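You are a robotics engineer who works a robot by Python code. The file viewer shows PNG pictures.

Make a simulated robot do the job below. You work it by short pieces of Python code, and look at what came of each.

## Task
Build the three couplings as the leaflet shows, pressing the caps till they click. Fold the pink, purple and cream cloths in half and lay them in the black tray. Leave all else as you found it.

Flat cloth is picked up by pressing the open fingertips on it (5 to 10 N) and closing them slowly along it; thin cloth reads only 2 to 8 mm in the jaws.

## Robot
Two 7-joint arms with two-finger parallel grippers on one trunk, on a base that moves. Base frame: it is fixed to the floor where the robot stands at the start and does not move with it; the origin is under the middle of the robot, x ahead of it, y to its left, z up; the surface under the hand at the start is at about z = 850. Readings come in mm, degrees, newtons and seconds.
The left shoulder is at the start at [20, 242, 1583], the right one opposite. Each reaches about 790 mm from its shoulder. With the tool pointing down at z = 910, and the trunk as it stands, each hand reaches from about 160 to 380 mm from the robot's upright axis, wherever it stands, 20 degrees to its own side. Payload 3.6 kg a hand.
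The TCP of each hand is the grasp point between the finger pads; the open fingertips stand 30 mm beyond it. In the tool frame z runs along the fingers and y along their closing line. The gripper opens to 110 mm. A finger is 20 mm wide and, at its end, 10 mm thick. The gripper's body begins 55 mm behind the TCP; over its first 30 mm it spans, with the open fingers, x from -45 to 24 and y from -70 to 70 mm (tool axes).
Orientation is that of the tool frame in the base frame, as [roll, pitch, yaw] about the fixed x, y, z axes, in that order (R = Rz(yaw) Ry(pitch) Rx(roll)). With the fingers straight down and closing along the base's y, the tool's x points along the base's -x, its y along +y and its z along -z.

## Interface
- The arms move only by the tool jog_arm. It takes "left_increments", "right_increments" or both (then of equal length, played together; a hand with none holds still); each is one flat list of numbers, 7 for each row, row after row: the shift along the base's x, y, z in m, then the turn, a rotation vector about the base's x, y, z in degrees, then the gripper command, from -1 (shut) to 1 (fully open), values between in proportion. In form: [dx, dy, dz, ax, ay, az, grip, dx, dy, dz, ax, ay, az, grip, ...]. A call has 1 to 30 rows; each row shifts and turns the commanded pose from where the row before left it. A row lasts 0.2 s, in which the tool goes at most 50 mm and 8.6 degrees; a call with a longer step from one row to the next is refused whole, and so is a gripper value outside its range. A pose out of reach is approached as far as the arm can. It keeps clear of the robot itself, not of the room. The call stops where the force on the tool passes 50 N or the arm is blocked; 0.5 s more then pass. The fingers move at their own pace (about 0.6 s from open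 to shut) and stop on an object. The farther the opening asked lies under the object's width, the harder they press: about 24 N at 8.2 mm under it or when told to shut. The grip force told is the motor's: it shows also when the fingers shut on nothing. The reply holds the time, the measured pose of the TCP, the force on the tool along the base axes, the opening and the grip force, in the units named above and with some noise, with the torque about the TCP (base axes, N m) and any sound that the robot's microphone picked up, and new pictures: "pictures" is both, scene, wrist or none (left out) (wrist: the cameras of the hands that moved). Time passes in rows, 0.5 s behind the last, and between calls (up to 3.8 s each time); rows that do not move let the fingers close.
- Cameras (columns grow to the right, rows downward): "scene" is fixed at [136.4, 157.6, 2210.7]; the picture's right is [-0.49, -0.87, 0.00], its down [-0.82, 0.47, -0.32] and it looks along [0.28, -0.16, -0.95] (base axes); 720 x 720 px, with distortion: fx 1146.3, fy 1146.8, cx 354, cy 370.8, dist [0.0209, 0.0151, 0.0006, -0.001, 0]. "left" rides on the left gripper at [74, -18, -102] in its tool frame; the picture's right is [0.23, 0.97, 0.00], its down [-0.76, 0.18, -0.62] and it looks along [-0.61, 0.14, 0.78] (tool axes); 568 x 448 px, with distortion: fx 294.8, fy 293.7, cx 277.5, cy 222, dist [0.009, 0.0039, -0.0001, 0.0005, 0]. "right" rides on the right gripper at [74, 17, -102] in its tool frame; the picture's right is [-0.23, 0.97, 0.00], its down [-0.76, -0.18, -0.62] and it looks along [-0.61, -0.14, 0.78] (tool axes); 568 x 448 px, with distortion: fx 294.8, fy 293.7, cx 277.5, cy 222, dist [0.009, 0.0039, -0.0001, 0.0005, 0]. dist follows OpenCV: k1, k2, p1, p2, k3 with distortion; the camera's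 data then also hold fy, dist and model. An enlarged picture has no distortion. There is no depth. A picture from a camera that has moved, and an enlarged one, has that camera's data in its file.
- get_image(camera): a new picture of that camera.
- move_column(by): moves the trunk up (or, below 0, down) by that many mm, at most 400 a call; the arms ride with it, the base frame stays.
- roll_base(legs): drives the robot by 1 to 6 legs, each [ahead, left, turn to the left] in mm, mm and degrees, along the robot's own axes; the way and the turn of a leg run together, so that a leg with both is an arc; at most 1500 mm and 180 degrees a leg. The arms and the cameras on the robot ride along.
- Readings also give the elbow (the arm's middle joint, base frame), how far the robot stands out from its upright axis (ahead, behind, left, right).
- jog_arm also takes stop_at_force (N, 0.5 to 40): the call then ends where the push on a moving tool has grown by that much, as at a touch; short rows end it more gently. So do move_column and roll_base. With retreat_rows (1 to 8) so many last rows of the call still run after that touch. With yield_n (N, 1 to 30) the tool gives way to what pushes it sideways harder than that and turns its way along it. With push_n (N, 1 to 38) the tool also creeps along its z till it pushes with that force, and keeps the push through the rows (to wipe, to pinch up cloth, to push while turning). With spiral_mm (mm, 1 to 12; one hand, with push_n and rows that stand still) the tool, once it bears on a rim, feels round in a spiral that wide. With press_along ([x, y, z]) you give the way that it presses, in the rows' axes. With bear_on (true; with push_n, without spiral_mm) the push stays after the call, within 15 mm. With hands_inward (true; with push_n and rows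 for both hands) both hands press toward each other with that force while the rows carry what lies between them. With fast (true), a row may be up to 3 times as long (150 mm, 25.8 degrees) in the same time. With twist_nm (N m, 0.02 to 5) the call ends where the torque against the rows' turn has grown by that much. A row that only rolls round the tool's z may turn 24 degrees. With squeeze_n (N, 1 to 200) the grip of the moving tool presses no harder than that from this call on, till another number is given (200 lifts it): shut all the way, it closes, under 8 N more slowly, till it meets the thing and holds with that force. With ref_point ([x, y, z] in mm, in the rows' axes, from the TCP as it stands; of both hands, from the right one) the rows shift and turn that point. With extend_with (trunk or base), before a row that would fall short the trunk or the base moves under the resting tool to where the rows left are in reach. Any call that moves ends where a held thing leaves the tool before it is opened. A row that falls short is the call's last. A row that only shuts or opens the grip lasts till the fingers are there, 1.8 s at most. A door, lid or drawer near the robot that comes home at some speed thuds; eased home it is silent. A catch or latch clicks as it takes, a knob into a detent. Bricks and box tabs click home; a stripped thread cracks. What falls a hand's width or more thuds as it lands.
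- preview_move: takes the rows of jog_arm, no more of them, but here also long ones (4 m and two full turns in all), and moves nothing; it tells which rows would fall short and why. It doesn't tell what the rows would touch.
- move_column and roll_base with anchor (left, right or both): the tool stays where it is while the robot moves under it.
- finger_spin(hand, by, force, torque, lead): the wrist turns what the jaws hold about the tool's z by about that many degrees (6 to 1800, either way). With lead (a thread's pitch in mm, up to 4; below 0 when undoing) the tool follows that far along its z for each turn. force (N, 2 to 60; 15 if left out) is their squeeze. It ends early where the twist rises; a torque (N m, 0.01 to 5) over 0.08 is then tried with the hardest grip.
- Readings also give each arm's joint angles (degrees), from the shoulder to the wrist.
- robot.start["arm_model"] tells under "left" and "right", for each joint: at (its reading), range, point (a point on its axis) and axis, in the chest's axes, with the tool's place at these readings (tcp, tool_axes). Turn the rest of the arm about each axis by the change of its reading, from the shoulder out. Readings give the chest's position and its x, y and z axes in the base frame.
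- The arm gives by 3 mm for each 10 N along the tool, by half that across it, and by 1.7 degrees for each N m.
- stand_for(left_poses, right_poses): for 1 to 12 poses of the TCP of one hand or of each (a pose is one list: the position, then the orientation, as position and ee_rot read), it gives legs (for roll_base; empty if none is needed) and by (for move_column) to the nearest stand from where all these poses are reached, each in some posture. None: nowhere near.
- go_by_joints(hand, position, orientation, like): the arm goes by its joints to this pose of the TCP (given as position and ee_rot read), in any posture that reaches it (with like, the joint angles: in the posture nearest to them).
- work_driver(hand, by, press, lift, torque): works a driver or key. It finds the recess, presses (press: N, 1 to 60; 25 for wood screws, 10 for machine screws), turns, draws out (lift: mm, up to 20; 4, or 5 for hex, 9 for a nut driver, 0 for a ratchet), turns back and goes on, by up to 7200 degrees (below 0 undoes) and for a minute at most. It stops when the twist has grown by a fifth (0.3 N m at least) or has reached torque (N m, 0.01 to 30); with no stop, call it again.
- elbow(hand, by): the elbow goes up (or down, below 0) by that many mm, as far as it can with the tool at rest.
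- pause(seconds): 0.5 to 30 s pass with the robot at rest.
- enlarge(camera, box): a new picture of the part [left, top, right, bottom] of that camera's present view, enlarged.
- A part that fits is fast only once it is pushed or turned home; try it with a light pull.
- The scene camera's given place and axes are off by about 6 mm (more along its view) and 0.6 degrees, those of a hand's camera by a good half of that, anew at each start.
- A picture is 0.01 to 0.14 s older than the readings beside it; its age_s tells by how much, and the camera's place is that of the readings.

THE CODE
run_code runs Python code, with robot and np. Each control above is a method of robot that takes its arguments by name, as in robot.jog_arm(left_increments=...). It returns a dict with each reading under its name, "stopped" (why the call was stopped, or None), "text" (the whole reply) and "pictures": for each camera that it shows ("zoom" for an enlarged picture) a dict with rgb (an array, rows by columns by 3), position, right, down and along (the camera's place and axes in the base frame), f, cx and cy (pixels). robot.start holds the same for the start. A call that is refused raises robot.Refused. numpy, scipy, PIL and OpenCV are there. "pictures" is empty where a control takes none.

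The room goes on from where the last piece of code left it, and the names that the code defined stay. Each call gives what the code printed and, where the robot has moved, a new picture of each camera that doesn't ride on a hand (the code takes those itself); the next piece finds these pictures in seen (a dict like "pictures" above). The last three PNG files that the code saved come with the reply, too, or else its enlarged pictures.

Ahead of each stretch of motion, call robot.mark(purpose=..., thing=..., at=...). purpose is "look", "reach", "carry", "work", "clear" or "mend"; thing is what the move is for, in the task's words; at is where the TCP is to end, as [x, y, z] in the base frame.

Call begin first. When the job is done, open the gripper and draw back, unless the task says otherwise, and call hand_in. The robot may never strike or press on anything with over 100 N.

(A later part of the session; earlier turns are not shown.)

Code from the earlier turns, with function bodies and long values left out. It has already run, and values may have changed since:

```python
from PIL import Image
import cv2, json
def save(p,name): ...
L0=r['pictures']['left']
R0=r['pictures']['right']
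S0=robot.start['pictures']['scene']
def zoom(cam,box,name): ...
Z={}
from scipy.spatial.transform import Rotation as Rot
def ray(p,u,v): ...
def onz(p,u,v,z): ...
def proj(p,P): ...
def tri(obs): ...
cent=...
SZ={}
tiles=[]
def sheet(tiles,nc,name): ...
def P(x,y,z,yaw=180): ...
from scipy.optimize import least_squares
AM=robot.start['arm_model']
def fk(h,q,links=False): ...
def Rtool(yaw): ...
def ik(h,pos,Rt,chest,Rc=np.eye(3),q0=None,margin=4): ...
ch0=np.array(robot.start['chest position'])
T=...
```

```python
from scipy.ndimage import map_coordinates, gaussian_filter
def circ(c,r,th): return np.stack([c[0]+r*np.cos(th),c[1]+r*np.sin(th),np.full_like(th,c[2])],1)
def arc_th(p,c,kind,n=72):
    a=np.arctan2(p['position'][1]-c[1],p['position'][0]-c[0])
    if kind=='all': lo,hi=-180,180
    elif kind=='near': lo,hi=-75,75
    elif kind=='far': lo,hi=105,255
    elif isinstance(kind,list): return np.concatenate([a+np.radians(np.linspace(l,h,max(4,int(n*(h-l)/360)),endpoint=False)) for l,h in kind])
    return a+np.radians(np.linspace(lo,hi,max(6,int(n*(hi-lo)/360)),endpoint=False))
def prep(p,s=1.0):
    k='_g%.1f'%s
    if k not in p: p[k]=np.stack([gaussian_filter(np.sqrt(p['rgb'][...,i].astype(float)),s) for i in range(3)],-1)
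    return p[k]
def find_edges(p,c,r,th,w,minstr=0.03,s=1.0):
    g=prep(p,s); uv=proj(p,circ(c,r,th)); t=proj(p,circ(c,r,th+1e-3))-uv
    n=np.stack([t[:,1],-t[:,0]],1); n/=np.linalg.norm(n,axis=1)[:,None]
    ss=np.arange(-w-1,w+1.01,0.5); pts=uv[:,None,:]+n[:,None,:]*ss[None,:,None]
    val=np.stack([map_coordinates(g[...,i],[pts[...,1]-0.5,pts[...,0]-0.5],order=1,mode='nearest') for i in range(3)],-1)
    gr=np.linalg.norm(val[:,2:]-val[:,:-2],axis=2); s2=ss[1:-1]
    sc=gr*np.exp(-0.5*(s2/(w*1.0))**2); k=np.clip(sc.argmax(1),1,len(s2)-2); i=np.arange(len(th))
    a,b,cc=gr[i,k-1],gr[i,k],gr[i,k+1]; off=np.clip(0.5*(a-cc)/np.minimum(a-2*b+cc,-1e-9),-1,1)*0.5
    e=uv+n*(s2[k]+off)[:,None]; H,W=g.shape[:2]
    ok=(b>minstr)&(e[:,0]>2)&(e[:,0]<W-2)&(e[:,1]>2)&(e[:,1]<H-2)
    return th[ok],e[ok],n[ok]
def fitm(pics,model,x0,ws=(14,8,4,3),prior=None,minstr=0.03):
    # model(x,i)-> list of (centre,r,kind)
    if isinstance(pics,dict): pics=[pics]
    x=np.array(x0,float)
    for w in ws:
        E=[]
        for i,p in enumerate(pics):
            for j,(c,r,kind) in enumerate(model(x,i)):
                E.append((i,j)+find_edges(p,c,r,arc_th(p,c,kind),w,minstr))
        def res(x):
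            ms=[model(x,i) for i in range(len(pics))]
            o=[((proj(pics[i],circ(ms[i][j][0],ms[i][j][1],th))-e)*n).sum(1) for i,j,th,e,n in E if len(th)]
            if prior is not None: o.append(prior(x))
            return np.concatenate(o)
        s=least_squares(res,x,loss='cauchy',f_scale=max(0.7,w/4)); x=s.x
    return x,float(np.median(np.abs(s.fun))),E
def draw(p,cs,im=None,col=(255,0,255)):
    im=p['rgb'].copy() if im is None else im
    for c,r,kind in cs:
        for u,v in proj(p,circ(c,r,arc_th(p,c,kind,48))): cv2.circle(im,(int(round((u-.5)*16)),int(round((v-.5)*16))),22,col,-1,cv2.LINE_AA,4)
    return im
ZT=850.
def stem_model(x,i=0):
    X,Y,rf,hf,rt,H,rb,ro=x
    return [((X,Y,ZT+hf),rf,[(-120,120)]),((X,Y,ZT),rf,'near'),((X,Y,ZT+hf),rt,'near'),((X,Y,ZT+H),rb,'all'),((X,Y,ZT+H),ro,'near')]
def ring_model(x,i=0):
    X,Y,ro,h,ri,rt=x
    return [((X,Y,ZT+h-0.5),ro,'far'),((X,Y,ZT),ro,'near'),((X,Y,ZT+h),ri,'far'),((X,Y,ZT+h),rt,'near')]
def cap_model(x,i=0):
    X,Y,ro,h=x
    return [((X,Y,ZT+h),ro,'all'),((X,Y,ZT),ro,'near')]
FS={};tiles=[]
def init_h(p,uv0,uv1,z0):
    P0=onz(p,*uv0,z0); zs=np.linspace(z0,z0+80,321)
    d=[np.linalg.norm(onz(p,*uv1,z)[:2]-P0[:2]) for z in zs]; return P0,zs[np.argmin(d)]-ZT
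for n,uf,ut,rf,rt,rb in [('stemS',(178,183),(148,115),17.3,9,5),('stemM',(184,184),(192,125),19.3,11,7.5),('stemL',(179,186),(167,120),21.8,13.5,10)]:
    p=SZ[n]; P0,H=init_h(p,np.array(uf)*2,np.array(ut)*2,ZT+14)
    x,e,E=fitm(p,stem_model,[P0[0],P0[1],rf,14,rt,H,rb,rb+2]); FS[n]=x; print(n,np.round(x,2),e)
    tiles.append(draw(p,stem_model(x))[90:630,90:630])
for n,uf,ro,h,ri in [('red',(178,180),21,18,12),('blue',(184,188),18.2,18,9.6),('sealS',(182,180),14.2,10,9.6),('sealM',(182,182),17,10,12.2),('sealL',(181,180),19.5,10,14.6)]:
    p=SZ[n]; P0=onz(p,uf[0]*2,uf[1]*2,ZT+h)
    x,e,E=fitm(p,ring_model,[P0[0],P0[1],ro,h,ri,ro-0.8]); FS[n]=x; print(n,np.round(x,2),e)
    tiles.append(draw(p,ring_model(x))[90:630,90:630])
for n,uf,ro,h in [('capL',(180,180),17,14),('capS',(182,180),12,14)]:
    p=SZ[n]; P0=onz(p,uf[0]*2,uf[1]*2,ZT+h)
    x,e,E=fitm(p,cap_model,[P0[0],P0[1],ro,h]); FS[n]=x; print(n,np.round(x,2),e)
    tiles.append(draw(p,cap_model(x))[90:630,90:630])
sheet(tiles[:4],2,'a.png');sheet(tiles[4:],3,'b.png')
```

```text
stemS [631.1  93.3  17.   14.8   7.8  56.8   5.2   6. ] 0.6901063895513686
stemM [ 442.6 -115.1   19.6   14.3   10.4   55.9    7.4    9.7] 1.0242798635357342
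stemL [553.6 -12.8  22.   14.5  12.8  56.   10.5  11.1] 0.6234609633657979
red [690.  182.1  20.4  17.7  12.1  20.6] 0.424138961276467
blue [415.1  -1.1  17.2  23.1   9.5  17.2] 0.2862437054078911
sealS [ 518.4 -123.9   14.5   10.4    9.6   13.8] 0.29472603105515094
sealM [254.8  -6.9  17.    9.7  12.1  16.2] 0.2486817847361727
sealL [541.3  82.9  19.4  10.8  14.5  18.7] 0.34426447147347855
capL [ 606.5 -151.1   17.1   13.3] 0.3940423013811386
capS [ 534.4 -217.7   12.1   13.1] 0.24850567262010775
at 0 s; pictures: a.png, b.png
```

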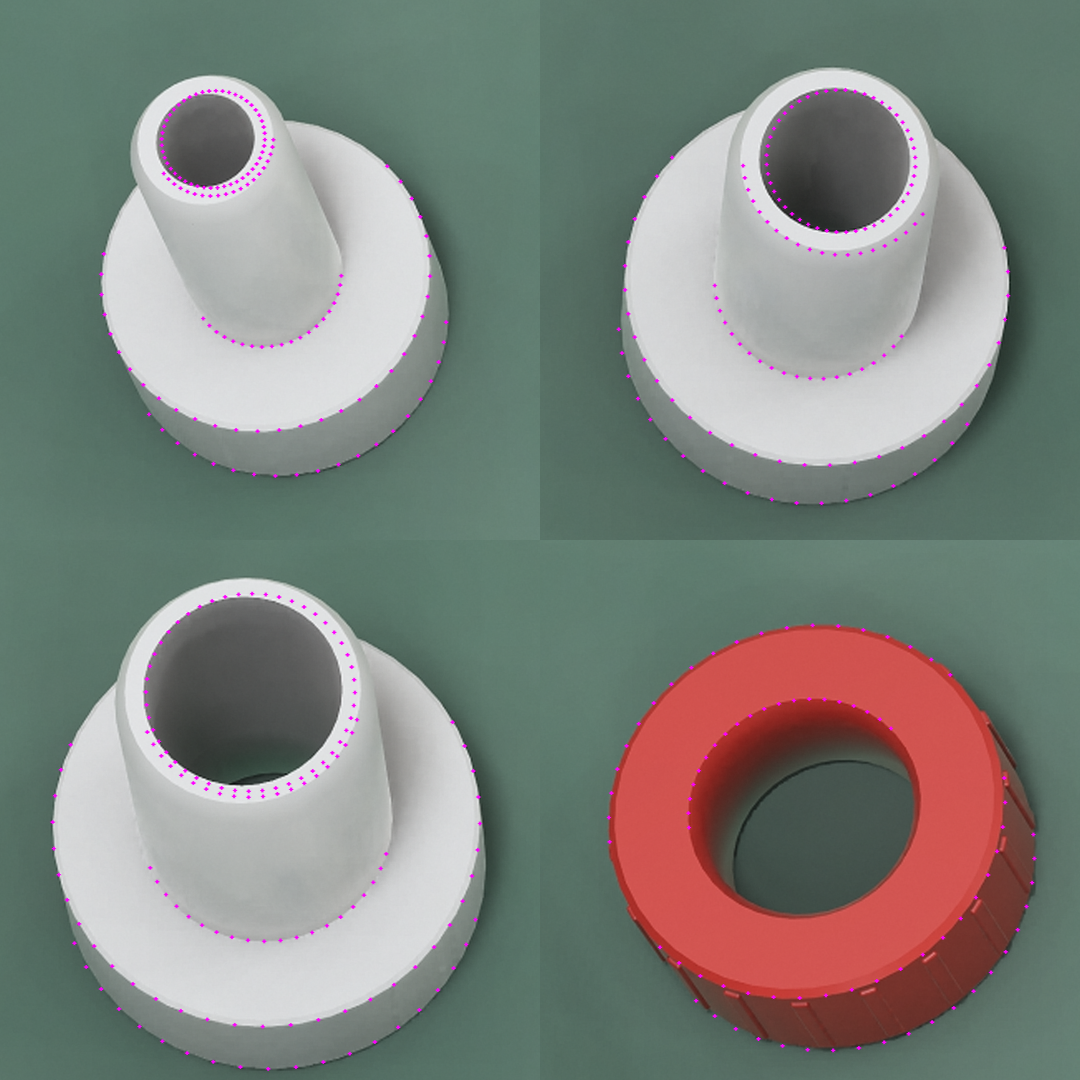

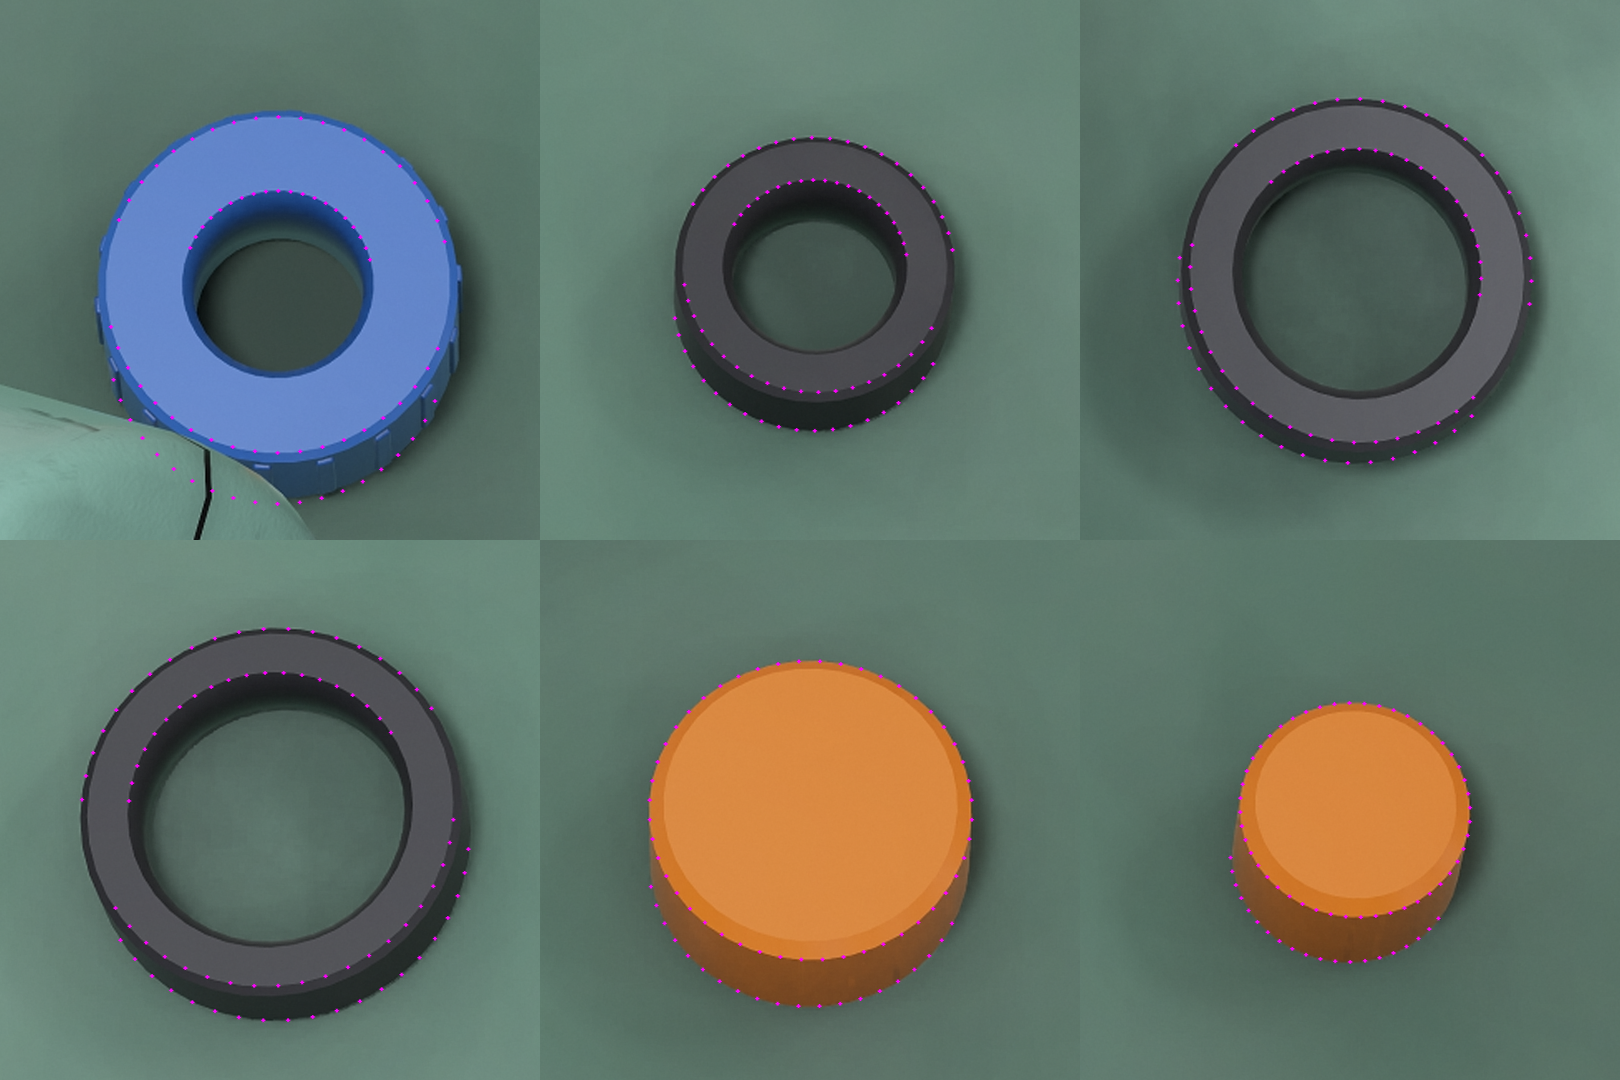

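```python
T.update(stemM=(447,-102,880),sealS=(523,-111,880),capM=(452,-175,880),capS=(538,-205,880))
def Rz(a): return Rot.from_euler('z',a,degrees=True).as_matrix()
def chest_for(bx,by,hd,dz):
    return np.array([bx,by,0])+Rz(hd)@(ch0-[2.3,1.1,0])+[0,0,dz],Rz(hd)
for (bx,by,hd,dz) in [(0,-50,-30,-300),(0,-60,-30,-260),(0,-40,-35,-280)]:
  ch,Rc=chest_for(bx,by,hd,dz)
  for yaw in (135,150,165):
    print((bx,by,hd,dz),'yaw',yaw)
    out=[]
    for n,p in T.items():
        q,e=ik('left',p,Rtool(yaw),ch,Rc); p2=np.array(p)+[0,0,110]
        q2,e2=ik('left',p2,Rtool(yaw),ch,Rc,q)
        el=Rc@fk('left',q,True)[2][3]+ch
        out.append(f'{n}:{e:.0f}/{e2:.0f} j4={q[3]:.0f}')
    print('   ',' '.join(out))
for uv in [(213,316),(503,183),(155,195)]: print(onz(S0,*uv,850))
for z in (1000,1050,1100): print(z,onz(S0,124,115,z))
```

```text
(0, -50, -30, -300) yaw 135
    pinS:0/62 j4=118 pinM:0/58 j4=101 pinL:0/0 j4=79 yellow:8/0 j4=13 capL:0/0 j4=31 stemL:0/0 j4=82 blue:0/48 j4=112 sealM:0/65 j4=136 sealL:0/0 j4=91 stemS:0/0 j4=64 red:0/0 j4=18 stemM:0/36 j4=94 sealS:0/0 j4=75 capM:0/23 j4=79 capS:0/0 j4=46
(0, -50, -30, -300) yaw 150
    pinS:0/62 j4=118 pinM:0/58 j4=101 pinL:0/0 j4=79 yellow:8/0 j4=13 capL:0/0 j4=31 stemL:0/0 j4=82 blue:0/48 j4=112 sealM:0/65 j4=136 sealL:0/0 j4=91 stemS:0/0 j4=64 red:0/0 j4=18 stemM:0/36 j4=94 sealS:0/6 j4=75 capM:0/23 j4=79 capS:0/0 j4=46
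(0, -50, -30, -300) yaw 165
    pinS:0/62 j4=118 pinM:0/58 j4=101 pinL:0/0 j4=79 yellow:8/0 j4=13 capL:0/0 j4=31 stemL:0/0 j4=82 blue:0/48 j4=112 sealM:0/65 j4=136 sealL:0/0 j4=91 stemS:0/0 j4=64 red:0/0 j4=18 stemM:0/36 j4=94 sealS:0/6 j4=75 capM:0/23 j4=79 capS:0/0 j4=46
(0, -60, -30, -260) yaw 135
    pinS:0/39 j4=114 pinM:0/35 j4=98 pinL:0/0 j4=76 yellow:13/0 j4=11 capL:1/0 j4=11 stemL:0/0 j4=77 blue:0/0 j4=107 sealM:0/26 j4=130 sealL:0/0 j4=85 stemS:0/0 j4=57 red:11/0 j4=11 stemM:0/0 j4=90 sealS:0/0 j4=70 capM:0/1 j4=75 capS:0/0 j4=39
(0, -60, -30, -260) yaw 150
    pinS:0/39 j4=114 pinM:0/35 j4=98 pinL:0/0 j4=76 yellow:13/0 j4=11 capL:1/0 j4=11 stemL:0/0 j4=77 blue:0/0 j4=107 sealM:0/26 j4=130 sealL:0/0 j4=85 stemS:0/0 j4=57 red:11/0 j4=11 stemM:0/14 j4=90 sealS:0/0 j4=70 capM:0/1 j4=75 capS:0/0 j4=39
(0, -60, -30, -260) yaw 165
    pinS:0/39 j4=114 pinM:0/35 j4=98 pinL:0/0 j4=76 yellow:13/0 j4=11 capL:1/0 j4=11 stemL:0/0 j4=77 blue:0/0 j4=107 sealM:0/36 j4=130 sealL:0/0 j4=85 stemS:0/0 j4=57 red:11/0 j4=11 stemM:0/14 j4=90 sealS:0/0 j4=70 capM:0/1 j4=75 capS:0/0 j4=39
(0, -40, -35, -280) yaw 135
    pinS:0/51 j4=118 pinM:0/47 j4=101 pinL:0/0 j4=79 yellow:5/0 j4=11 capL:0/0 j4=37 stemL:0/0 j4=84 blue:0/0 j4=113 sealM:0/38 j4=134 sealL:0/0 j4=92 stemS:0/0 j4=68 red:0/0 j4=31 stemM:0/27 j4=95 sealS:0/0 j4=77 capM:0/14 j4=81 capS:0/0 j4=49
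(0, -40, -35, -280) yaw 150
    pinS:0/50 j4=118 pinM:0/47 j4=101 pinL:0/0 j4=79 yellow:5/0 j4=11 capL:0/0 j4=37 stemL:0/0 j4=84 blue:0/0 j4=113 sealM:0/54 j4=134 sealL:0/0 j4=92 stemS:0/0 j4=68 red:0/0 j4=31 stemM:0/27 j4=95 sealS:0/0 j4=77 capM:0/14 j4=81 capS:0/0 j4=49
(0, -40, -35, -280) yaw 165
    pinS:0/50 j4=118 pinM:0/47 j4=101 pinL:0/0 j4=79 yellow:5/0 j4=11 capL:0/0 j4=37 stemL:0/0 j4=84 blue:0/38 j4=113 sealM:0/54 j4=134 sealL:0/0 j4=92 stemS:0/0 j4=68 red:0/0 j4=31 stemM:0/27 j4=95 sealS:0/0 j4=77 capM:0/14 j4=81 capS:0/0 j4=49
[688.   51.4 850. ]
[ 666.7 -369.7  850. ]
[877.8  39.4 850. ]
1000 [ 910.2   37.2 1000. ]
1050 [ 878.3   42.1 1050. ]
1100 [ 846.3   47.1 1100. ]
at 0 s; pictures: none, as the robot has not moved
```

```python
ch,Rc=chest_for(0,-50,-30,-300)
rng=np.random.default_rng(0)
for n in ('pinS','sealM','pinL','red'):
  for dzz in (0,100):
    p=np.array(T[n])+[0,0,dzz]
    q,e=ik('left',p,Rtool(150),ch,Rc)
    print(n,dzz,'from start',q,round(e,1),'elbow',Rc@fk('left',q,True)[2][3]+ch)
    for k in range(3):
        q0=np.array([rng.uniform(0,90),rng.uniform(20,80),rng.uniform(-100,-30),90,rng.uniform(0,90),-100,50])
        q,e=ik('left',p,Rtool(150),ch,Rc,q0)
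        print('     ',q,round(e,1),'elbow',Rc@fk('left',q,True)[2][3]+ch)
r=robot.preview_move(left_increments=[0.3,0,-0.1,0,0,0,1]); print(r['text'])
r=robot.preview_move(left_increments=[0.37,0.08,-0.15,0,0,0,1]); print(r['text'])
print(robot.stand_for(left_poses=[P(325,-90,1000,150),P(325,-275,1000,150),P(258,7,880,150),P(612,-138,880,150),P(698,195,880,150),P(447,-336,880,150),P(635,107,880,150),P(325,-90,900,150)])['text'])
print(robot.stand_for(left_poses=[P(325,-90,1000,150),P(325,-275,1000,150),P(258,7,880,150),P(612,-138,880,150),P(698,195,880,150),P(635,107,880,150),P(325,-90,900,150)])['text'])
```

```text
pinS 0 from start [  -2.7  -19.    -9.3  118.1   46.5 -157.9   67.2] 0.0 elbow [ 93.   48.5 986.1]
      [  32.3   32.8  -62.1  118.1   89.3 -127.4  113.5] 0.0 elbow [ 345.5  196.1 1051.5]
      [  51.5   37.6  -84.4  118.1   88.6 -107.4  113.9] 0.0 elbow [ 399.2  188.7 1114.4]
      [  35.6   34.1  -65.9  118.1   89.2 -123.7  113.5] 0.0 elbow [ 356.5  196.4 1062.2]
pinS 100 from start [  -4.7  -19.   -16.6  132.7   43.4 -160.    68.2] 56.0 elbow [ 81.9  50.9 987.1]
      [  65.9   39.   -82.8  127.6  109.1 -117.1  125.9] 0.0 elbow [ 429.3  179.5 1173.6]
      [  79.6   39.   -97.7  127.6  106.1 -101.7  121.6] 0.0 elbow [ 443.9  171.4 1225.9]
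      [  58.7   37.9  -75.   127.6  111.5 -126.   128.8] 0.0 elbow [ 417.8  180.7 1146.4]
sealM 0 from start [ -20.4    6.7  -17.5  135.7   62.5 -151.6   81.6] 0.0 elbow [ 76.  212.8 978.8]
      [  14.6   46.6  -61.7  135.7   75.  -120.8  113.1] 0.0 elbow [ 301.   292.9 1055.4]
      [  28.9   50.1  -77.5  135.7   74.1 -111.5  116.8] 0.0 elbow [ 342.5  283.4 1086. ]
      [  16.1   47.1  -63.3  135.7   74.9 -119.8  113.6] 0.0 elbow [ 305.8  292.2 1058.6]
sealM 100 from start [ -19.9  -19.   -15.3  140.    36.5 -160.    61.1] 56.7 elbow [ 15.6  90.  996.5]
      [  34.8   43.8  -62.6  140.   116.1 -143.8  139.5] 33.4 elbow [ 362.7  244.1 1085.3]
      [  34.9   43.8  -62.7  140.   116.  -143.7  139.4] 33.4 elbow [ 363.   244.1 1085.6]
      [  35.    43.9  -62.7  140.   115.9 -143.6  139.4] 33.4 elbow [ 363.   244.1 1085.7]
pinL 0 from start [  27.2  -14.3  -35.7   78.5   58.3 -139.5   92.9] 0.0 elbow [ 223.1  -11.9 1025.4]
      [  56.6    4.3  -80.9   78.5   90.6 -108.5  106.6] 0.0 elbow [ 360.5   11.6 1109.9]
      [  45.5    0.9  -65.2   78.5   83.  -122.2  105.7] 0.0 elbow [ 323.8   13.7 1068.6]
      [  50.3    2.8  -72.    78.5   86.4 -116.4  106.4] 0.0 elbow [ 341.3   14.  1085.5]
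pinL 100 from start [  55.9    2.1  -64.5   87.8  106.3 -139.9  125.3] 0.0 elbow [ 357.4    2.3 1113.6]
      [  74.1    6.7  -87.1   87.8  109.7 -110.7  116.5] 0.0 elbow [ 400.3    4.5 1193.7]
      [  72.9    6.6  -85.6   87.8  109.4 -112.5  117.1] 0.0 elbow [ 398.6    4.9 1188.1]
      [  67.3    5.9  -78.7   87.8  107.9 -121.   119.6] 0.0 elbow [ 388.8    6.  1162.4]
red 0 from start [ 55.8  33.4  -3.5  18.4  49.3 -93.9  -2.8] 0.0 elbow [ 421.4  179.7 1154.1]
      [ 57.9  38.  -36.9  18.4  78.8 -89.7  -0.1] 0.0 elbow [ 423.   188.3 1160.3]
      [ 57.   37.  -28.1  18.4  71.3 -91.1  -0.6] 0.0 elbow [ 422.4  186.5 1158.3]
      [ 59.3  39.3 -48.7  18.4  88.5 -87.7   0.1] 0.0 elbow [ 424.   190.2 1163.3]
red 100 from start [  50.3   34.6    6.3   46.4   61.8 -128.    17.7] 0.0 elbow [ 410.5  196.9 1136.3]
      [  57.6   51.2  -42.6   46.4   96.6 -110.1   22.3] 0.0 elbow [ 414.7  253.6 1181.8]
      [  56.7   50.5  -39.8   46.4   95.1 -111.3   22.5] 0.0 elbow [ 414.3  251.8 1178.7]
      [  53.9   47.9  -29.8   46.4   89.5 -115.4   22.6] 0.0 elbow [ 412.7  244.2 1167.6]
left hand would fall short: row 1 (row 1: the arm is stretched; short by 188.0 mm and 0.0 degrees; the last pose is in reach with the trunk moved by -450.0 mm; with extend_with the robot looks for a place from which the rows are in reach)
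left hand would fall short: row 1 (row 1: the arm is stretched; short by 273.0 mm and 0.0 degrees; the last pose is in reach with the trunk moved by -600.0 mm; with extend_with the robot looks for a place from which the rows are in reach)
legs: [[75.0, 0.0, 0.0], [0.0, 0.0, -60.0]]
by: -200.0
legs: [[75.0, 0.0, 0.0], [0.0, 0.0, -60.0]]
by: -200.0
at 0 s; pictures: scene
```

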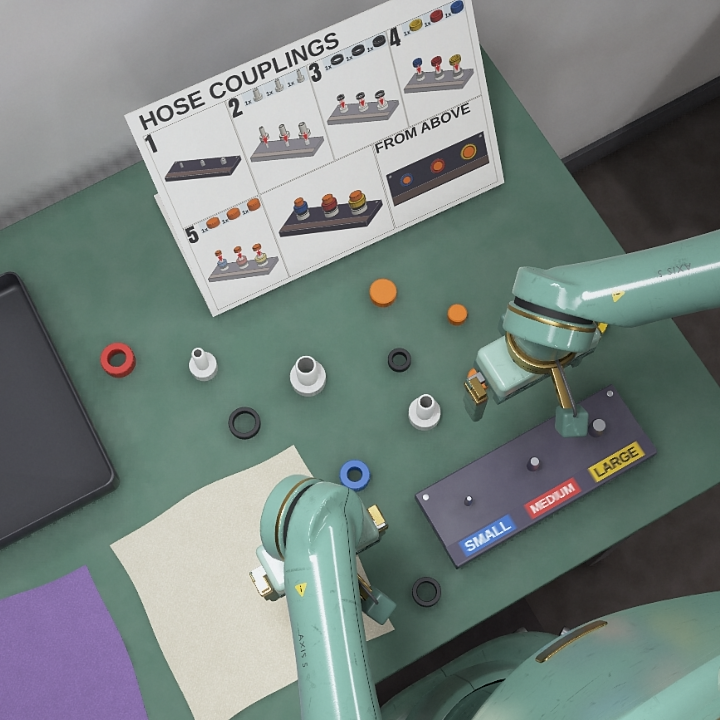

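```python
np.set_printoptions(precision=2,suppress=True,linewidth=170)
def score_grid(p,cs,rng=8,step=0.5,s=1.5):
    g=prep(p,s)
    if '_gx' not in p:
        p['_gx']=np.gradient(g,axis=1); p['_gy']=np.gradient(g,axis=0)
    gx,gy=p['_gx'],p['_gy']; H,W=g.shape[:2]
    Ps=[];Ns=[]
    for c,r,kind in cs:
        th=arc_th(p,c,kind,48); Pp=circ(c,r,th); uv=proj(p,Pp); t=proj(p,circ(c,r,th+1e-3))-uv
        n=np.stack([t[:,1],-t[:,0]],1); n/=np.linalg.norm(n,axis=1)[:,None]; Ps.append(Pp);Ns.append(n)
    Ps=np.concatenate(Ps);Ns=np.concatenate(Ns)
    a=np.arange(-rng,rng+1e-6,step); G=np.array([(x,y,0) for x in a for y in a])
    uv=proj(p,(Ps[None]+G[:,None]).reshape(-1,3)).reshape(len(G),-1,2)
    u=np.clip(uv[...,0].astype(int),0,W-1); v=np.clip(uv[...,1].astype(int),0,H-1)
    d=np.linalg.norm(gx[v,u]*Ns[None,:,0,None]+gy[v,u]*Ns[None,:,1,None],axis=2)
    sc=np.sqrt(np.minimum(d,0.5)).mean(1); k=sc.argmax(); return G[k],sc[k]
def fit_face(p,c,radii,rng=6,free_r=False,ws=(5,3,2),kinds=None):
    kinds=kinds or ['all']*len(radii)
    c=np.array(c,float)
    if rng>0:
        d,_=score_grid(p,[(c,r,k) for r,k in zip(radii,kinds)],rng,max(0.25,rng/24)); c=c+d
    if free_r:
        m=lambda x,i=0:[((x[0],x[1],c[2]),r,k) for r,k in zip(x[2:],kinds)]; x0=[c[0],c[1],*radii]
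    else:
        m=lambda x,i=0:[((x[0],x[1],c[2]),r*x[2],k) for r,k in zip(radii,kinds)]; x0=[c[0],c[1],1.0]
    x,e,E=fitm(p,m,x0,ws); return np.array([x[0],x[1],c[2]]),x[2:],e,m(x)
FACE={ # name:(height, radii)
 'stemS':(56,[4.8]),'stemM':(56,[7.4]),'stemL':(56,[9.9]),
 'red':(18,[12.1,19.9]),'blue':(18,[9.5,17.2]),'sealS':(10.4,[9.6,13.8]),'sealM':(10.4,[12.1,16.2]),'sealL':(10.4,[14.5,18.7]),
 'capL':(13.2,[17.1]),'capS':(13.2,[12.1]),'pinS':(38,[2.5]),'pinM':(38,[5]),'pinL':(38,[7.5]),'scr1':(18,[3.6]),'scr2':(18,[3.6])}
uv0=dict(stemS=(148,115),stemM=(192,125),stemL=(167,120),red=(178,180),blue=(184,188),sealS=(182,180),sealM=(182,182),sealL=(181,180),capL=(180,180),capS=(182,180),pinS=(186,164),pinM=(190,152),pinL=(192,156),scr1=(178,180),scr2=(179,182))
SO={};tiles=[]
for n,(h,rs) in FACE.items():
    p=SZ[n]; c=onz(p,uv0[n][0]*2,uv0[n][1]*2,ZT+h)
    c,r,e,cs=fit_face(p,c,rs,1.5,True); SO[n]=(p,c,r); print(n,c,r,round(e,2))
    tiles.append(cv2.resize(draw(p,cs)[90:630,90:630],(300,300),interpolation=cv2.INTER_AREA))
for n,rf in (('stemS',17),('stemM',19.5),('stemL',22)):
    p=SZ[n]
    c,r,e,cs=fit_face(p,[*FS[n][:2],ZT+14.4],[rf],0,True,kinds=[[(-130,130)]]); print(n,'flange',c,r,round(e,2),'top-flange',SO[n][1]-c)
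sheet(tiles,5,'a.png')
for uv in [(70,215),(0,130),(115,205),(0,60)]: print(uv,onz(R0,*uv,0),onz(R0,*uv,850))
```

```text
stemS [631.67  93.99 906.  ] [4.94] 0.11
stemM [ 442.98 -114.55  906.  ] [7.48] 0.16
stemL [554.07 -12.19 906.  ] [9.95] 0.21
red [689.95 182.18 868.  ] [12.01 20.34] 0.43
blue [416.1   -1.68 868.  ] [ 9.57 17.22] 0.23
sealS [ 518.44 -123.85  860.4 ] [ 9.6  13.75] 0.25
sealM [254.72  -6.79 860.4 ] [12.07 16.22] 0.15
sealL [541.42  82.94 860.4 ] [14.53 18.67] 0.33
capL [ 606.6  -151.04  863.2 ] [17.09] 0.41
capS [ 534.36 -217.69  863.2 ] [12.1] 0.21
pinS [ 320.38 -101.86  888.  ] [2.44] 0.06
pinM [ 320.22 -192.83  888.  ] [4.96] 0.1
pinL [ 320.19 -283.98  888.  ] [7.47] 0.17
scr1 [350.01 -61.75 868.  ] [3.55] 0.43
scr2 [ 350.05 -324.26  868.  ] [3.86] 0.39
stemS flange [631.19  93.27 864.4 ] [16.99] 0.36 top-flange [ 0.48  0.72 41.6 ]
stemM flange [ 442.57 -115.05  864.4 ] [19.59] 0.33 top-flange [ 0.41  0.5  41.6 ]
stemL flange [553.6 -12.8 864.4] [22.02] 0.39 top-flange [ 0.47  0.62 41.6 ]
(70, 215) [  941.62 -1381.12     0.  ] [ 489.5 -500.3  850. ]
(0, 130) [  492.33 -1366.62     0.  ] [ 359.84 -496.12  850.  ]
(115, 205) [  938.51 -1124.91     0.  ] [ 488.6  -426.36  850.  ]
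(0, 60) [  278.74 -1158.95     0.  ] [ 298.2  -436.19  850.  ]
at 0 s; pictures: a.png
```

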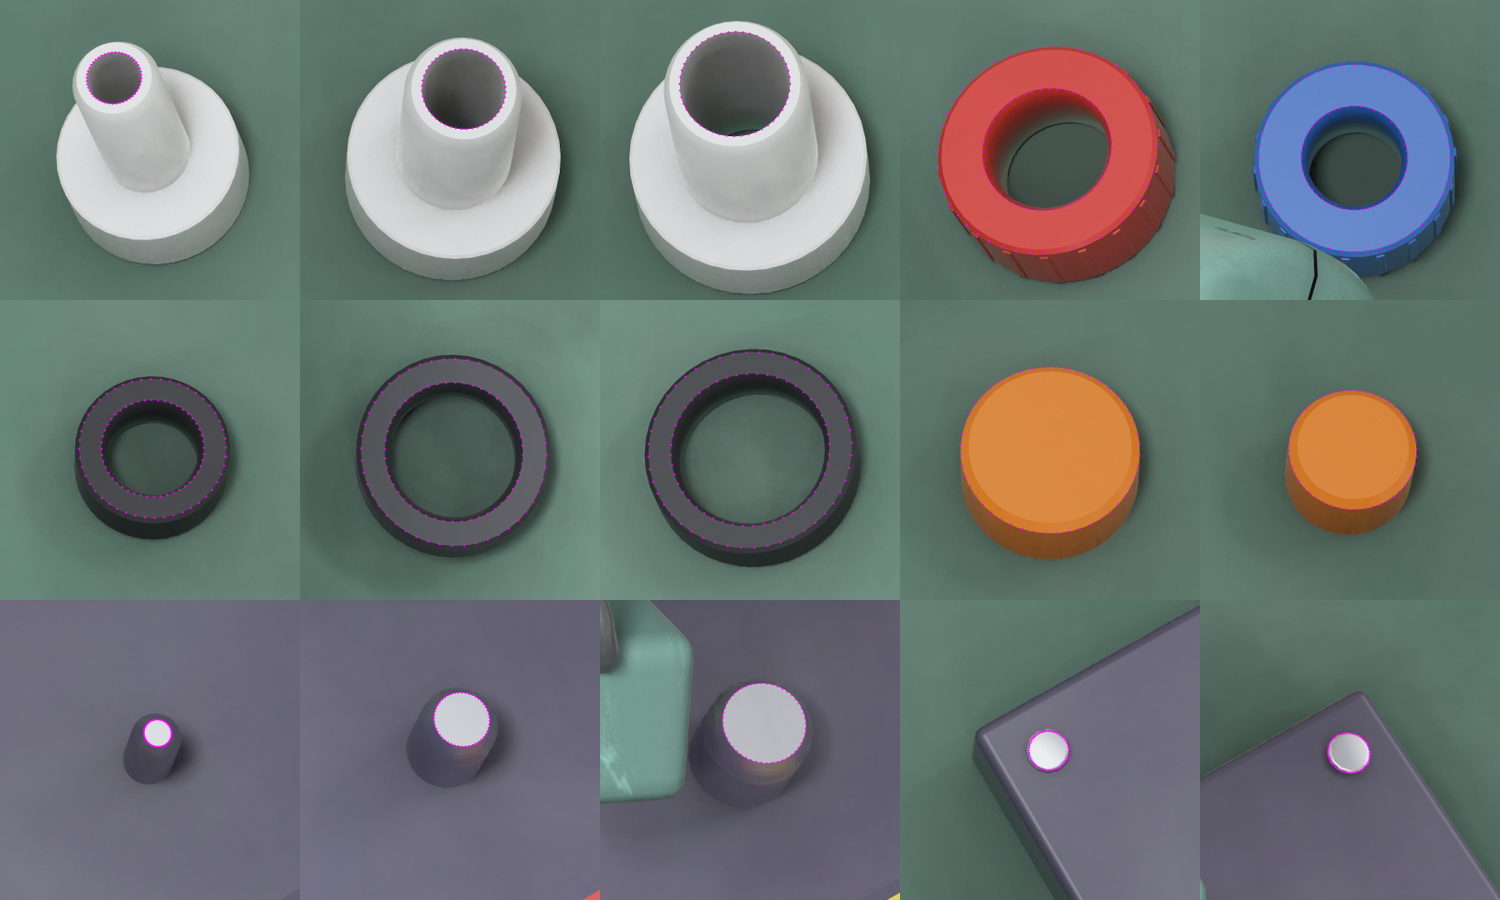

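```python
def look(cam,c,rad,base=None,margin=10):
    # enlarge round a 3D point
    base=base or robot.get_image(camera=cam)['pictures'][cam]
    uv=proj(base,c)[0]; d=np.dot(np.array(c)-base['position'],base['along'])
    H,W=base['rgb'].shape[:2]
    hh=max((rad+margin)*base['f']/d*1.25,H/12); hw=hh*W/H
    u=np.clip(uv[0],hw,W-hw); v=np.clip(uv[1],hh,H-hh)
    box=[int(round(u-hw)),int(round(v-hh)),int(round(u+hw)),int(round(v+hh))]
    return robot.enlarge(camera=cam,box=box)['pictures']['zoom']
FACE.update(stemS=(56,[4.95]),stemM=(56,[7.47]),stemL=(56,[9.96]),capM=(13.2,[14.6]),yellow=(18,[14.55,22.2]),red=(18,[12.05,19.7]))
OBS=[] # (cam, view id, name, pic, centre found, scale)
tiles=[]
for cam,base,lst in [('right',R0,dict(pinL=(153,53),pinM=(247,27),scr2=(138,93),scr1=(398,26),capM=(277,149),capS=(277,209),capL=(330,239),sealS=(342,184),stemM=(354,148),blue=(454,83),sealL=(508,169),yellow=(154,174))),
                     ('left',L0,dict(pinS=(10,36),scr1=(95,89),stemM=(26,192),sealL=(237,260)))]:
    for n,uv in lst.items():
        h,rs=FACE[n]; c=onz(base,*uv,ZT+h); p=look(cam,c,rs[-1],base)
        c,s,e,cs=fit_face(p,c,rs,3); OBS.append((cam,0,n,p,c,s[0])); print(cam,n,c,s,round(e,2), c-SO[n][1] if n in SO else '')
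        tiles.append(cv2.resize(draw(p,cs),(355,280),interpolation=cv2.INTER_AREA))
sheet(tiles,4,'a.png')
```

```text
right pinL [ 326.66 -265.56  888.  ] [1.01] 0.13 [ 6.47 18.42  0.  ]
right pinM [ 327.69 -173.68  888.  ] [1.] 0.06 [ 7.48 19.15  0.  ]
right scr2 [ 356.41 -305.83  868.  ] [1.07] 0.32 [ 6.36 18.43  0.  ]
right scr1 [359.17 -42.92 868.  ] [0.99] 0.51 [ 9.17 18.83  0.  ]
right capM [ 454.88 -179.38  863.2 ] [1.] 0.09 
right capS [ 541.7  -200.81  863.2 ] [1.] 0.09 [ 7.35 16.89  0.  ]
right capL [ 614.39 -135.2   863.2 ] [1.] 0.1 [ 7.8  15.84  0.  ]
right sealS [ 519.48 -108.36  860.4 ] [0.98] 0.99 [ 1.05 15.49 -0.  ]
right stemM [451.9  -97.26 906.  ] [1.] 0.07 [ 8.92 17.29  0.  ]
right blue [425.77  14.76 868.  ] [1.] 0.27 [ 9.66 16.44  0.  ]
right sealL [551.59  97.88 860.4 ] [1.] 0.28 [10.18 14.94 -0.  ]
right yellow [ 450.61 -338.32  868.  ] [1.01] 0.34 
left pinS [322.97 -75.48 888.  ] [0.98] 0.07 [ 2.59 26.38  0.  ]
left scr1 [352.56 -33.59 868.  ] [1.06] 0.31 [ 2.55 28.16  0.  ]
left stemM [444.55 -85.87 906.  ] [0.98] 0.25 [ 1.57 28.68  0.  ]
left sealL [542.01 112.19 860.4 ] [1.03] 0.96 [ 0.6  29.25 -0.  ]
at 0 s; pictures: a.png
```

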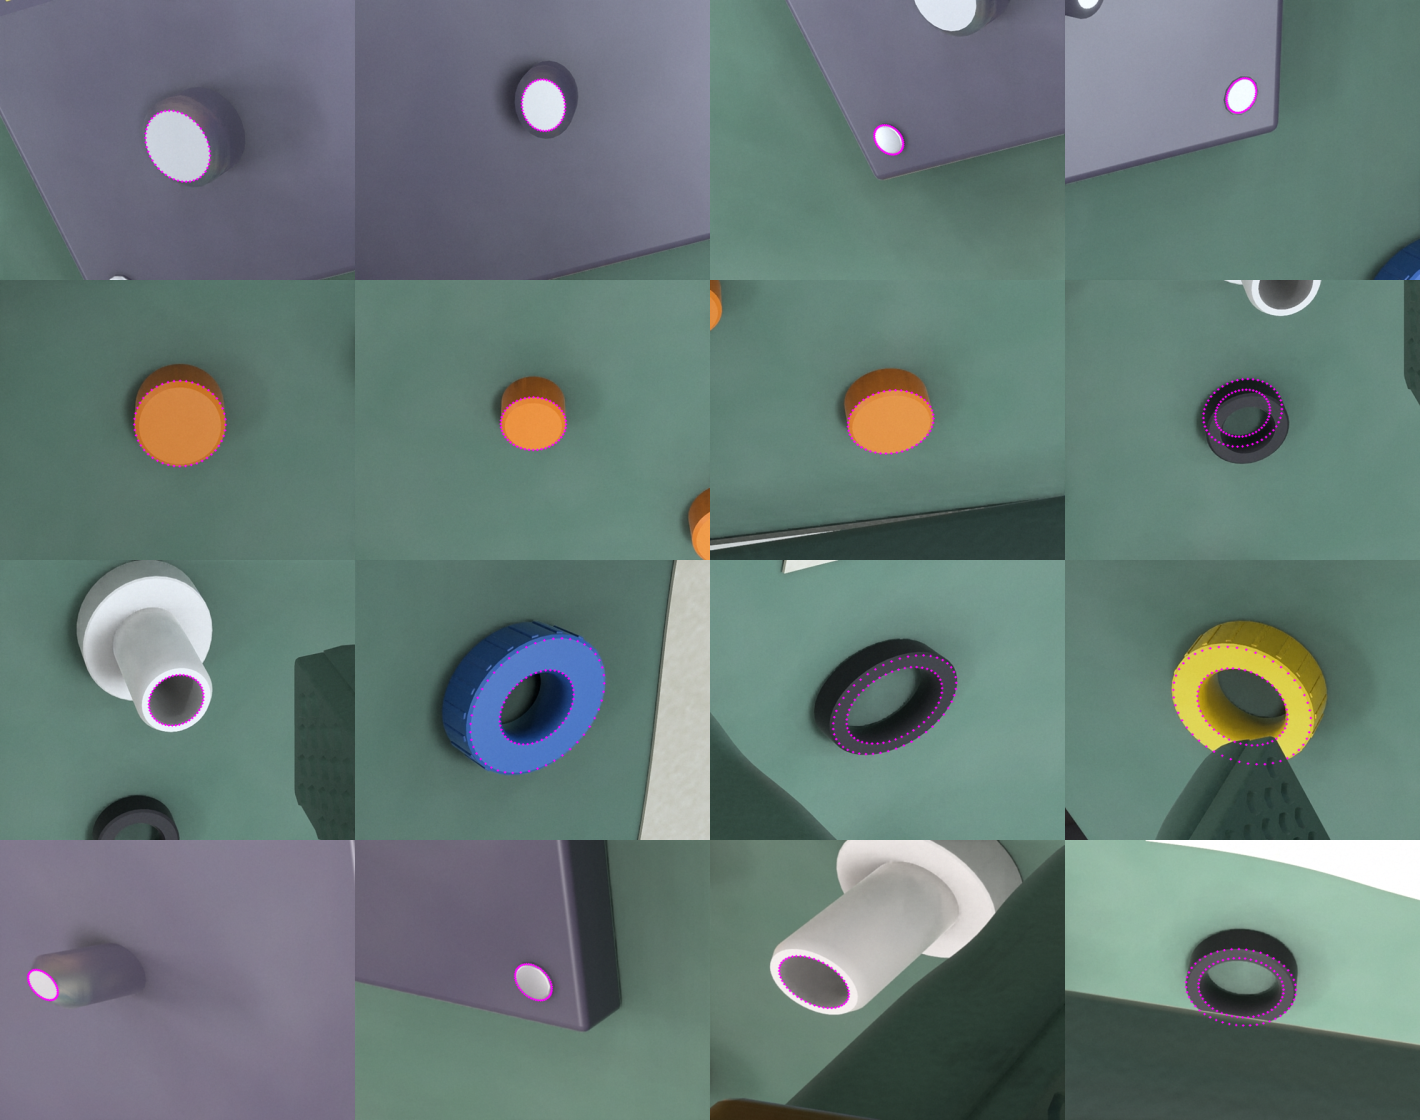

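```python
OBS=[o for o in OBS if not ((o[0],o[2]) in [('right','sealS'),('left','sealL')])]
def Rof(e): return Rot.from_euler('xyz',e,degrees=True).as_matrix()
st=robot.start
FT={}
tiles=[]
for cam,base in (('left',L0),('right',R0)):
    Rt=Rof(st[cam+'_ee_rot']); tp=np.array(st[cam+'_position'])
    for sy in (-1,1):
        c=tp+Rt@[0,sy*57,22]; p=look(cam,c,6,base); FT[cam,sy]=p
        im=p['rgb'].copy().astype(float); im=(255*(im/255)**0.6).astype(np.uint8)
        for sx in (-1,1):
            for yy in (55,65):
                u,v=proj(p,tp+Rt@[sx*10,sy*yy,30])[0]; cv2.circle(im,(int(u),int(v)),3,(255,0,255) if yy==55 else (0,255,255),-1)
        tiles.append(im)
sheet(tiles,2,'a.png')
```

```text
at 0 s; pictures: a.png
```

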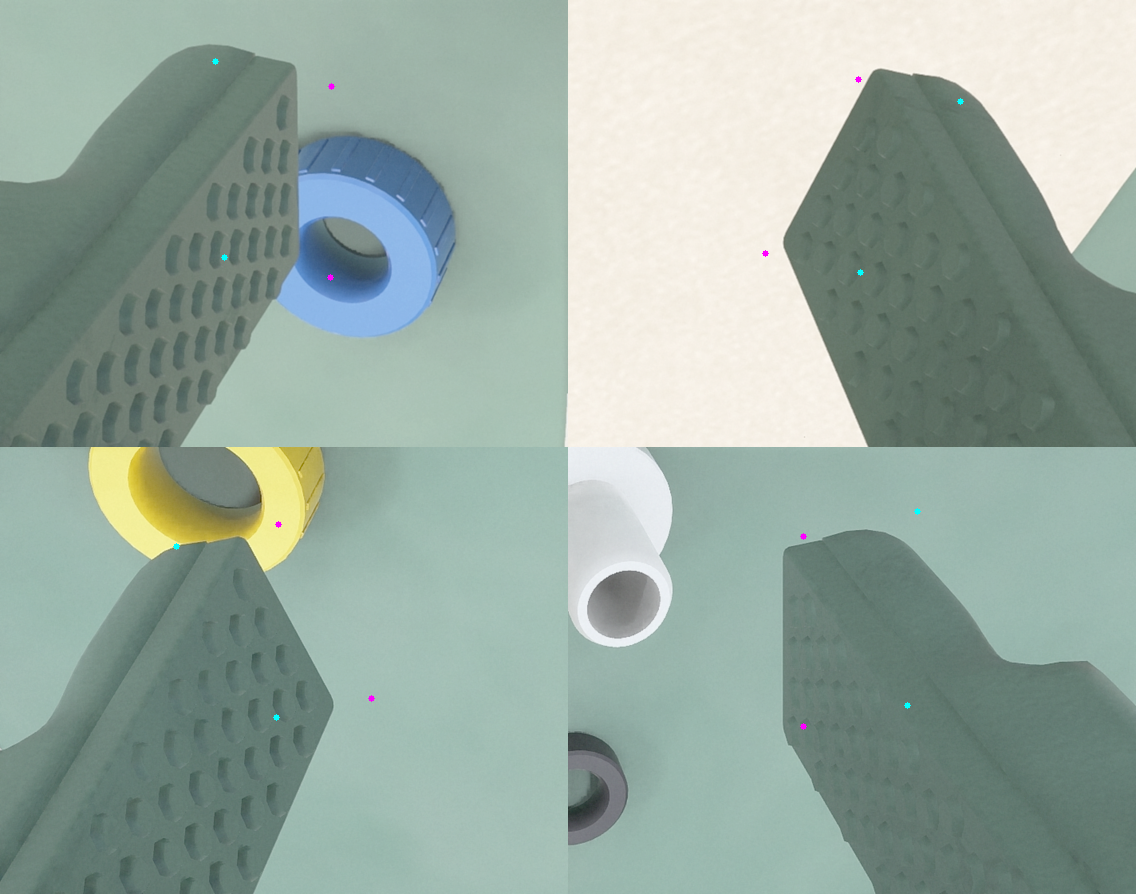

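```python
tipuv={('left',-1):[(296,64),(298,262)],('left',1):[(308,68),(215,242)],('right',-1):[(244,89),(334,258)],('right',1):[(215,100),(215,282)]}
def corr(p,dt,dr):
    q={k:v for k,v in p.items()}
    R=Rot.from_rotvec(np.radians(dr)).as_matrix()
    q['position']=np.array(p['position'])+dt
    for k in ('right','down','along'): q[k]=R@np.array(p[k])
    return q
for cam in ('left','right'):
  Rt=Rof(st[cam+'_ee_rot']); tp=np.array(st[cam+'_position'])
  for half in (55.1,56.1):
    def res(x):
        o=[]
        for sy in (-1,1):
            q=corr(FT[cam,sy],Rt@x[:3],np.zeros(3))
            for sx,uv in zip((1,-1),tipuv[cam,sy]): o+=list(proj(q,tp+Rt@[sx*x[3],sy*half,30])[0]-uv)
        return o
    s=least_squares(res,[0,0,0,10]); print(cam,half,s.x,s.fun)
Sc=corr(S0,np.array([-7,-2,0]),[0.83,-0.62,0])
print('check',onz(Sc,*proj(S0,SO['pinM'][1])[0],888))
b=Z['body2']; bc=corr(b,np.array([-7,-2,0]),[0.83,-0.62,0])
print('edge',[onz(bc,*uv,850)[:2] for uv in [(0,517),(360,310),(700,115)]])
for nm,pts in dict(outer=[(0,603),(200,475),(330,400),(470,355),(580,370)],mid=[(55,710),(120,590),(220,500),(330,455),(440,447)],inner=[(165,715),(200,645),(250,590),(330,535),(405,512)]).items():
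    for z in (200,400,600,850,1100,1300):
        Q=np.array([onz(bc,*uv,z)[:2] for uv in pts]); print(nm,z,np.round(Q).astype(int).tolist(),np.round(np.linalg.norm(Q-[2,1],axis=1)))
```

```text
left 55.1 [-3.93  1.58  4.57  9.67] [ 0.13 -0.33  0.48 -2.83  0.57  0.67 -1.24  2.44]
left 56.1 [-2.65  1.29  2.26  9.84] [ 0.13 -0.33  0.48 -2.83  0.57  0.67 -1.24  2.44]
right 55.1 [-0.89  2.51  1.92  9.51] [-0.81  1.55  1.13 -0.46 -0.7  -1.    0.51 -0.15]
right 56.1 [ 0.42  2.87 -0.42  9.69] [-0.81  1.55  1.13 -0.46 -0.7  -1.    0.51 -0.15]
check [ 327.12 -174.93  888.  ]
edge [array([202.14, 108.1 ]), array([200.65, -38.8 ]), array([ 199.05, -181.75])]
outer 200 [[200, 107], [204, -15], [203, -94], [187, -169], [152, -215]] [224. 203. 222. 251. 263.]
outer 400 [[193, 112], [197, 2], [196, -69], [181, -137], [149, -178]] [221. 195. 206. 226. 232.]
outer 600 [[186, 116], [189, 19], [188, -44], [175, -105], [147, -141]] [217. 188. 192. 203. 203.]
outer 850 [[177, 123], [180, 40], [179, -13], [168, -64], [144, -95]] [213. 182. 178. 178. 172.]
outer 1100 [[168, 129], [171, 61], [170, 18], [161, -24], [142, -49]] [210. 179. 169. 161. 148.]
outer 1300 [[161, 133], [163, 78], [163, 43], [155, 8], [139, -12]] [207. 179. 166. 153. 138.]
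mid 200 [[141, 109], [175, 50], [188, -18], [179, -79], [155, -131]] [175. 180. 187. 195. 202.]
mid 400 [[140, 113], [170, 60], [182, -1], [174, -56], [152, -102]] [177. 179. 180. 181. 182.]
mid 600 [[138, 118], [166, 71], [176, 17], [169, -32], [150, -74]] [180. 178. 175. 171. 165.]
mid 850 [[137, 124], [160, 84], [169, 38], [163, -3], [146, -38]] [182. 179. 171. 161. 150.]
mid 1100 [[136, 130], [155, 97], [162, 60], [157, 26], [143, -3]] [185. 180. 170. 157. 141.]
mid 1300 [[134, 134], [150, 108], [156, 77], [152, 49], [141, 26]] [188. 182. 172. 158. 141.]
inner 200 [[111, 61], [131, 28], [142, -8], [145, -58], [136, -98]] [124. 132. 140. 155. 166.]
inner 400 [[113, 70], [131, 41], [141, 8], [143, -37], [135, -73]] [131. 135. 139. 146. 152.]
inner 600 [[115, 80], [131, 53], [140, 24], [142, -16], [134, -47]] [138. 139. 139. 141. 141.]
inner 850 [[117, 92], [131, 69], [138, 45], [140, 11], [134, -16]] [146. 146. 143. 138. 133.]
inner 1100 [[119, 103], [131, 85], [136, 65], [138, 38], [133, 16]] [156. 154. 149. 141. 132.]
inner 1300 [[121, 113], [130, 98], [135, 81], [136, 59], [132, 41]] [163. 161. 156. 146. 136.]
at 0 s; pictures: none, as the robot has not moved
```

```python
ST=dict(robot.start)
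def upd(r,show=True,h=('left',)):
    global ST
    ST={**ST,**{k:v for k,v in r.items() if k!='pictures'}}
    if show:
        s=f"t={r.get('time')} stopped={r.get('stopped')}"
        for a in h:
            if a+'_position' in r: s+=f"\n  {a}: pos={r[a+'_position']} rot={r[a+'_ee_rot']} F={r[a+'_contact_force']} T={r[a+'_ft_torque']} open={r[a+'_opening']} gf={r[a+'_grasp_force']} q={r[a+'_joint angles']} el={r[a+'_elbow']}"
        print(s)
    return r
robot.mark(purpose='reach',thing='coupling stems',at=[334,-152,1032])
r=robot.roll_base(legs=[[0,-60,-35]]); upd(r,False); print(r['text'])
print({k:v for k,v in r['pictures']['scene'].items() if k!='rgb'})
L1=robot.get_image(camera='left')['pictures']['left']; save(L1,'a.png')
R1=robot.get_image(camera='right')['pictures']['right']; save(R1,'b.png')
```

```text
time: 2.7
left_position: [318.9, -149.1, 1031.2]
left_ee_rot: [179.4, -0.2, 145.3]
left_contact_force: [-0.2, -0.3, 0.0]
left_ft_torque: [0.05, -0.04, -0.01]
left_opening: 110.2
left_grasp_force: 0.1
left_joint angles: [2.0, -1.9, -20.2, 83.0, 30.9, -103.3, 52.7]
left_elbow: [156.0, 92.0, 1272.1]
right_position: [204.9, -406.1, 1092.3]
right_ee_rot: [-179.9, 0.0, 144.9]
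right_contact_force: [-0.1, 0.0, 0.2]
right_ft_torque: [-0.01, -0.01, 0.0]
right_opening: 110.2
right_grasp_force: 0.0
right_joint angles: [56.3, 30.5, -99.1, 87.6, -142.7, 76.5, -134.3]
right_elbow: [-23.1, -508.9, 1421.0]
trunk travel left (down, up): [-696.0, 68.0]
robot x, y, heading: [-18.5, -52.6, -34.6]
stands out: [440.0, 310.0, 290.0, 450.0]
chest position: [-17.8, -68.8, 1583.6]
chest axes: [[0.8221, -0.5694, -0.0051], [0.5694, 0.822, 0.0065], [0.0005, -0.0083, 1.0]]
{'position': array([ 136.4,  157.6, 2210.7]), 'right': array([-0.49, -0.87,  0.  ]), 'down': array([-0.82,  0.47, -0.32]), 'along': array([ 0.28, -0.16, -0.95]), 'f': 1146.3, 'cx': 354.0, 'cy': 370.8, 'fy': 1146.8, 'dist': array([ 0.02,  0.02,  0.  , -0.  ,  0.  ]), 'model': 'radial', 'age_s': 0.099}
at 3 s; pictures: scene, a.png, b.png
```

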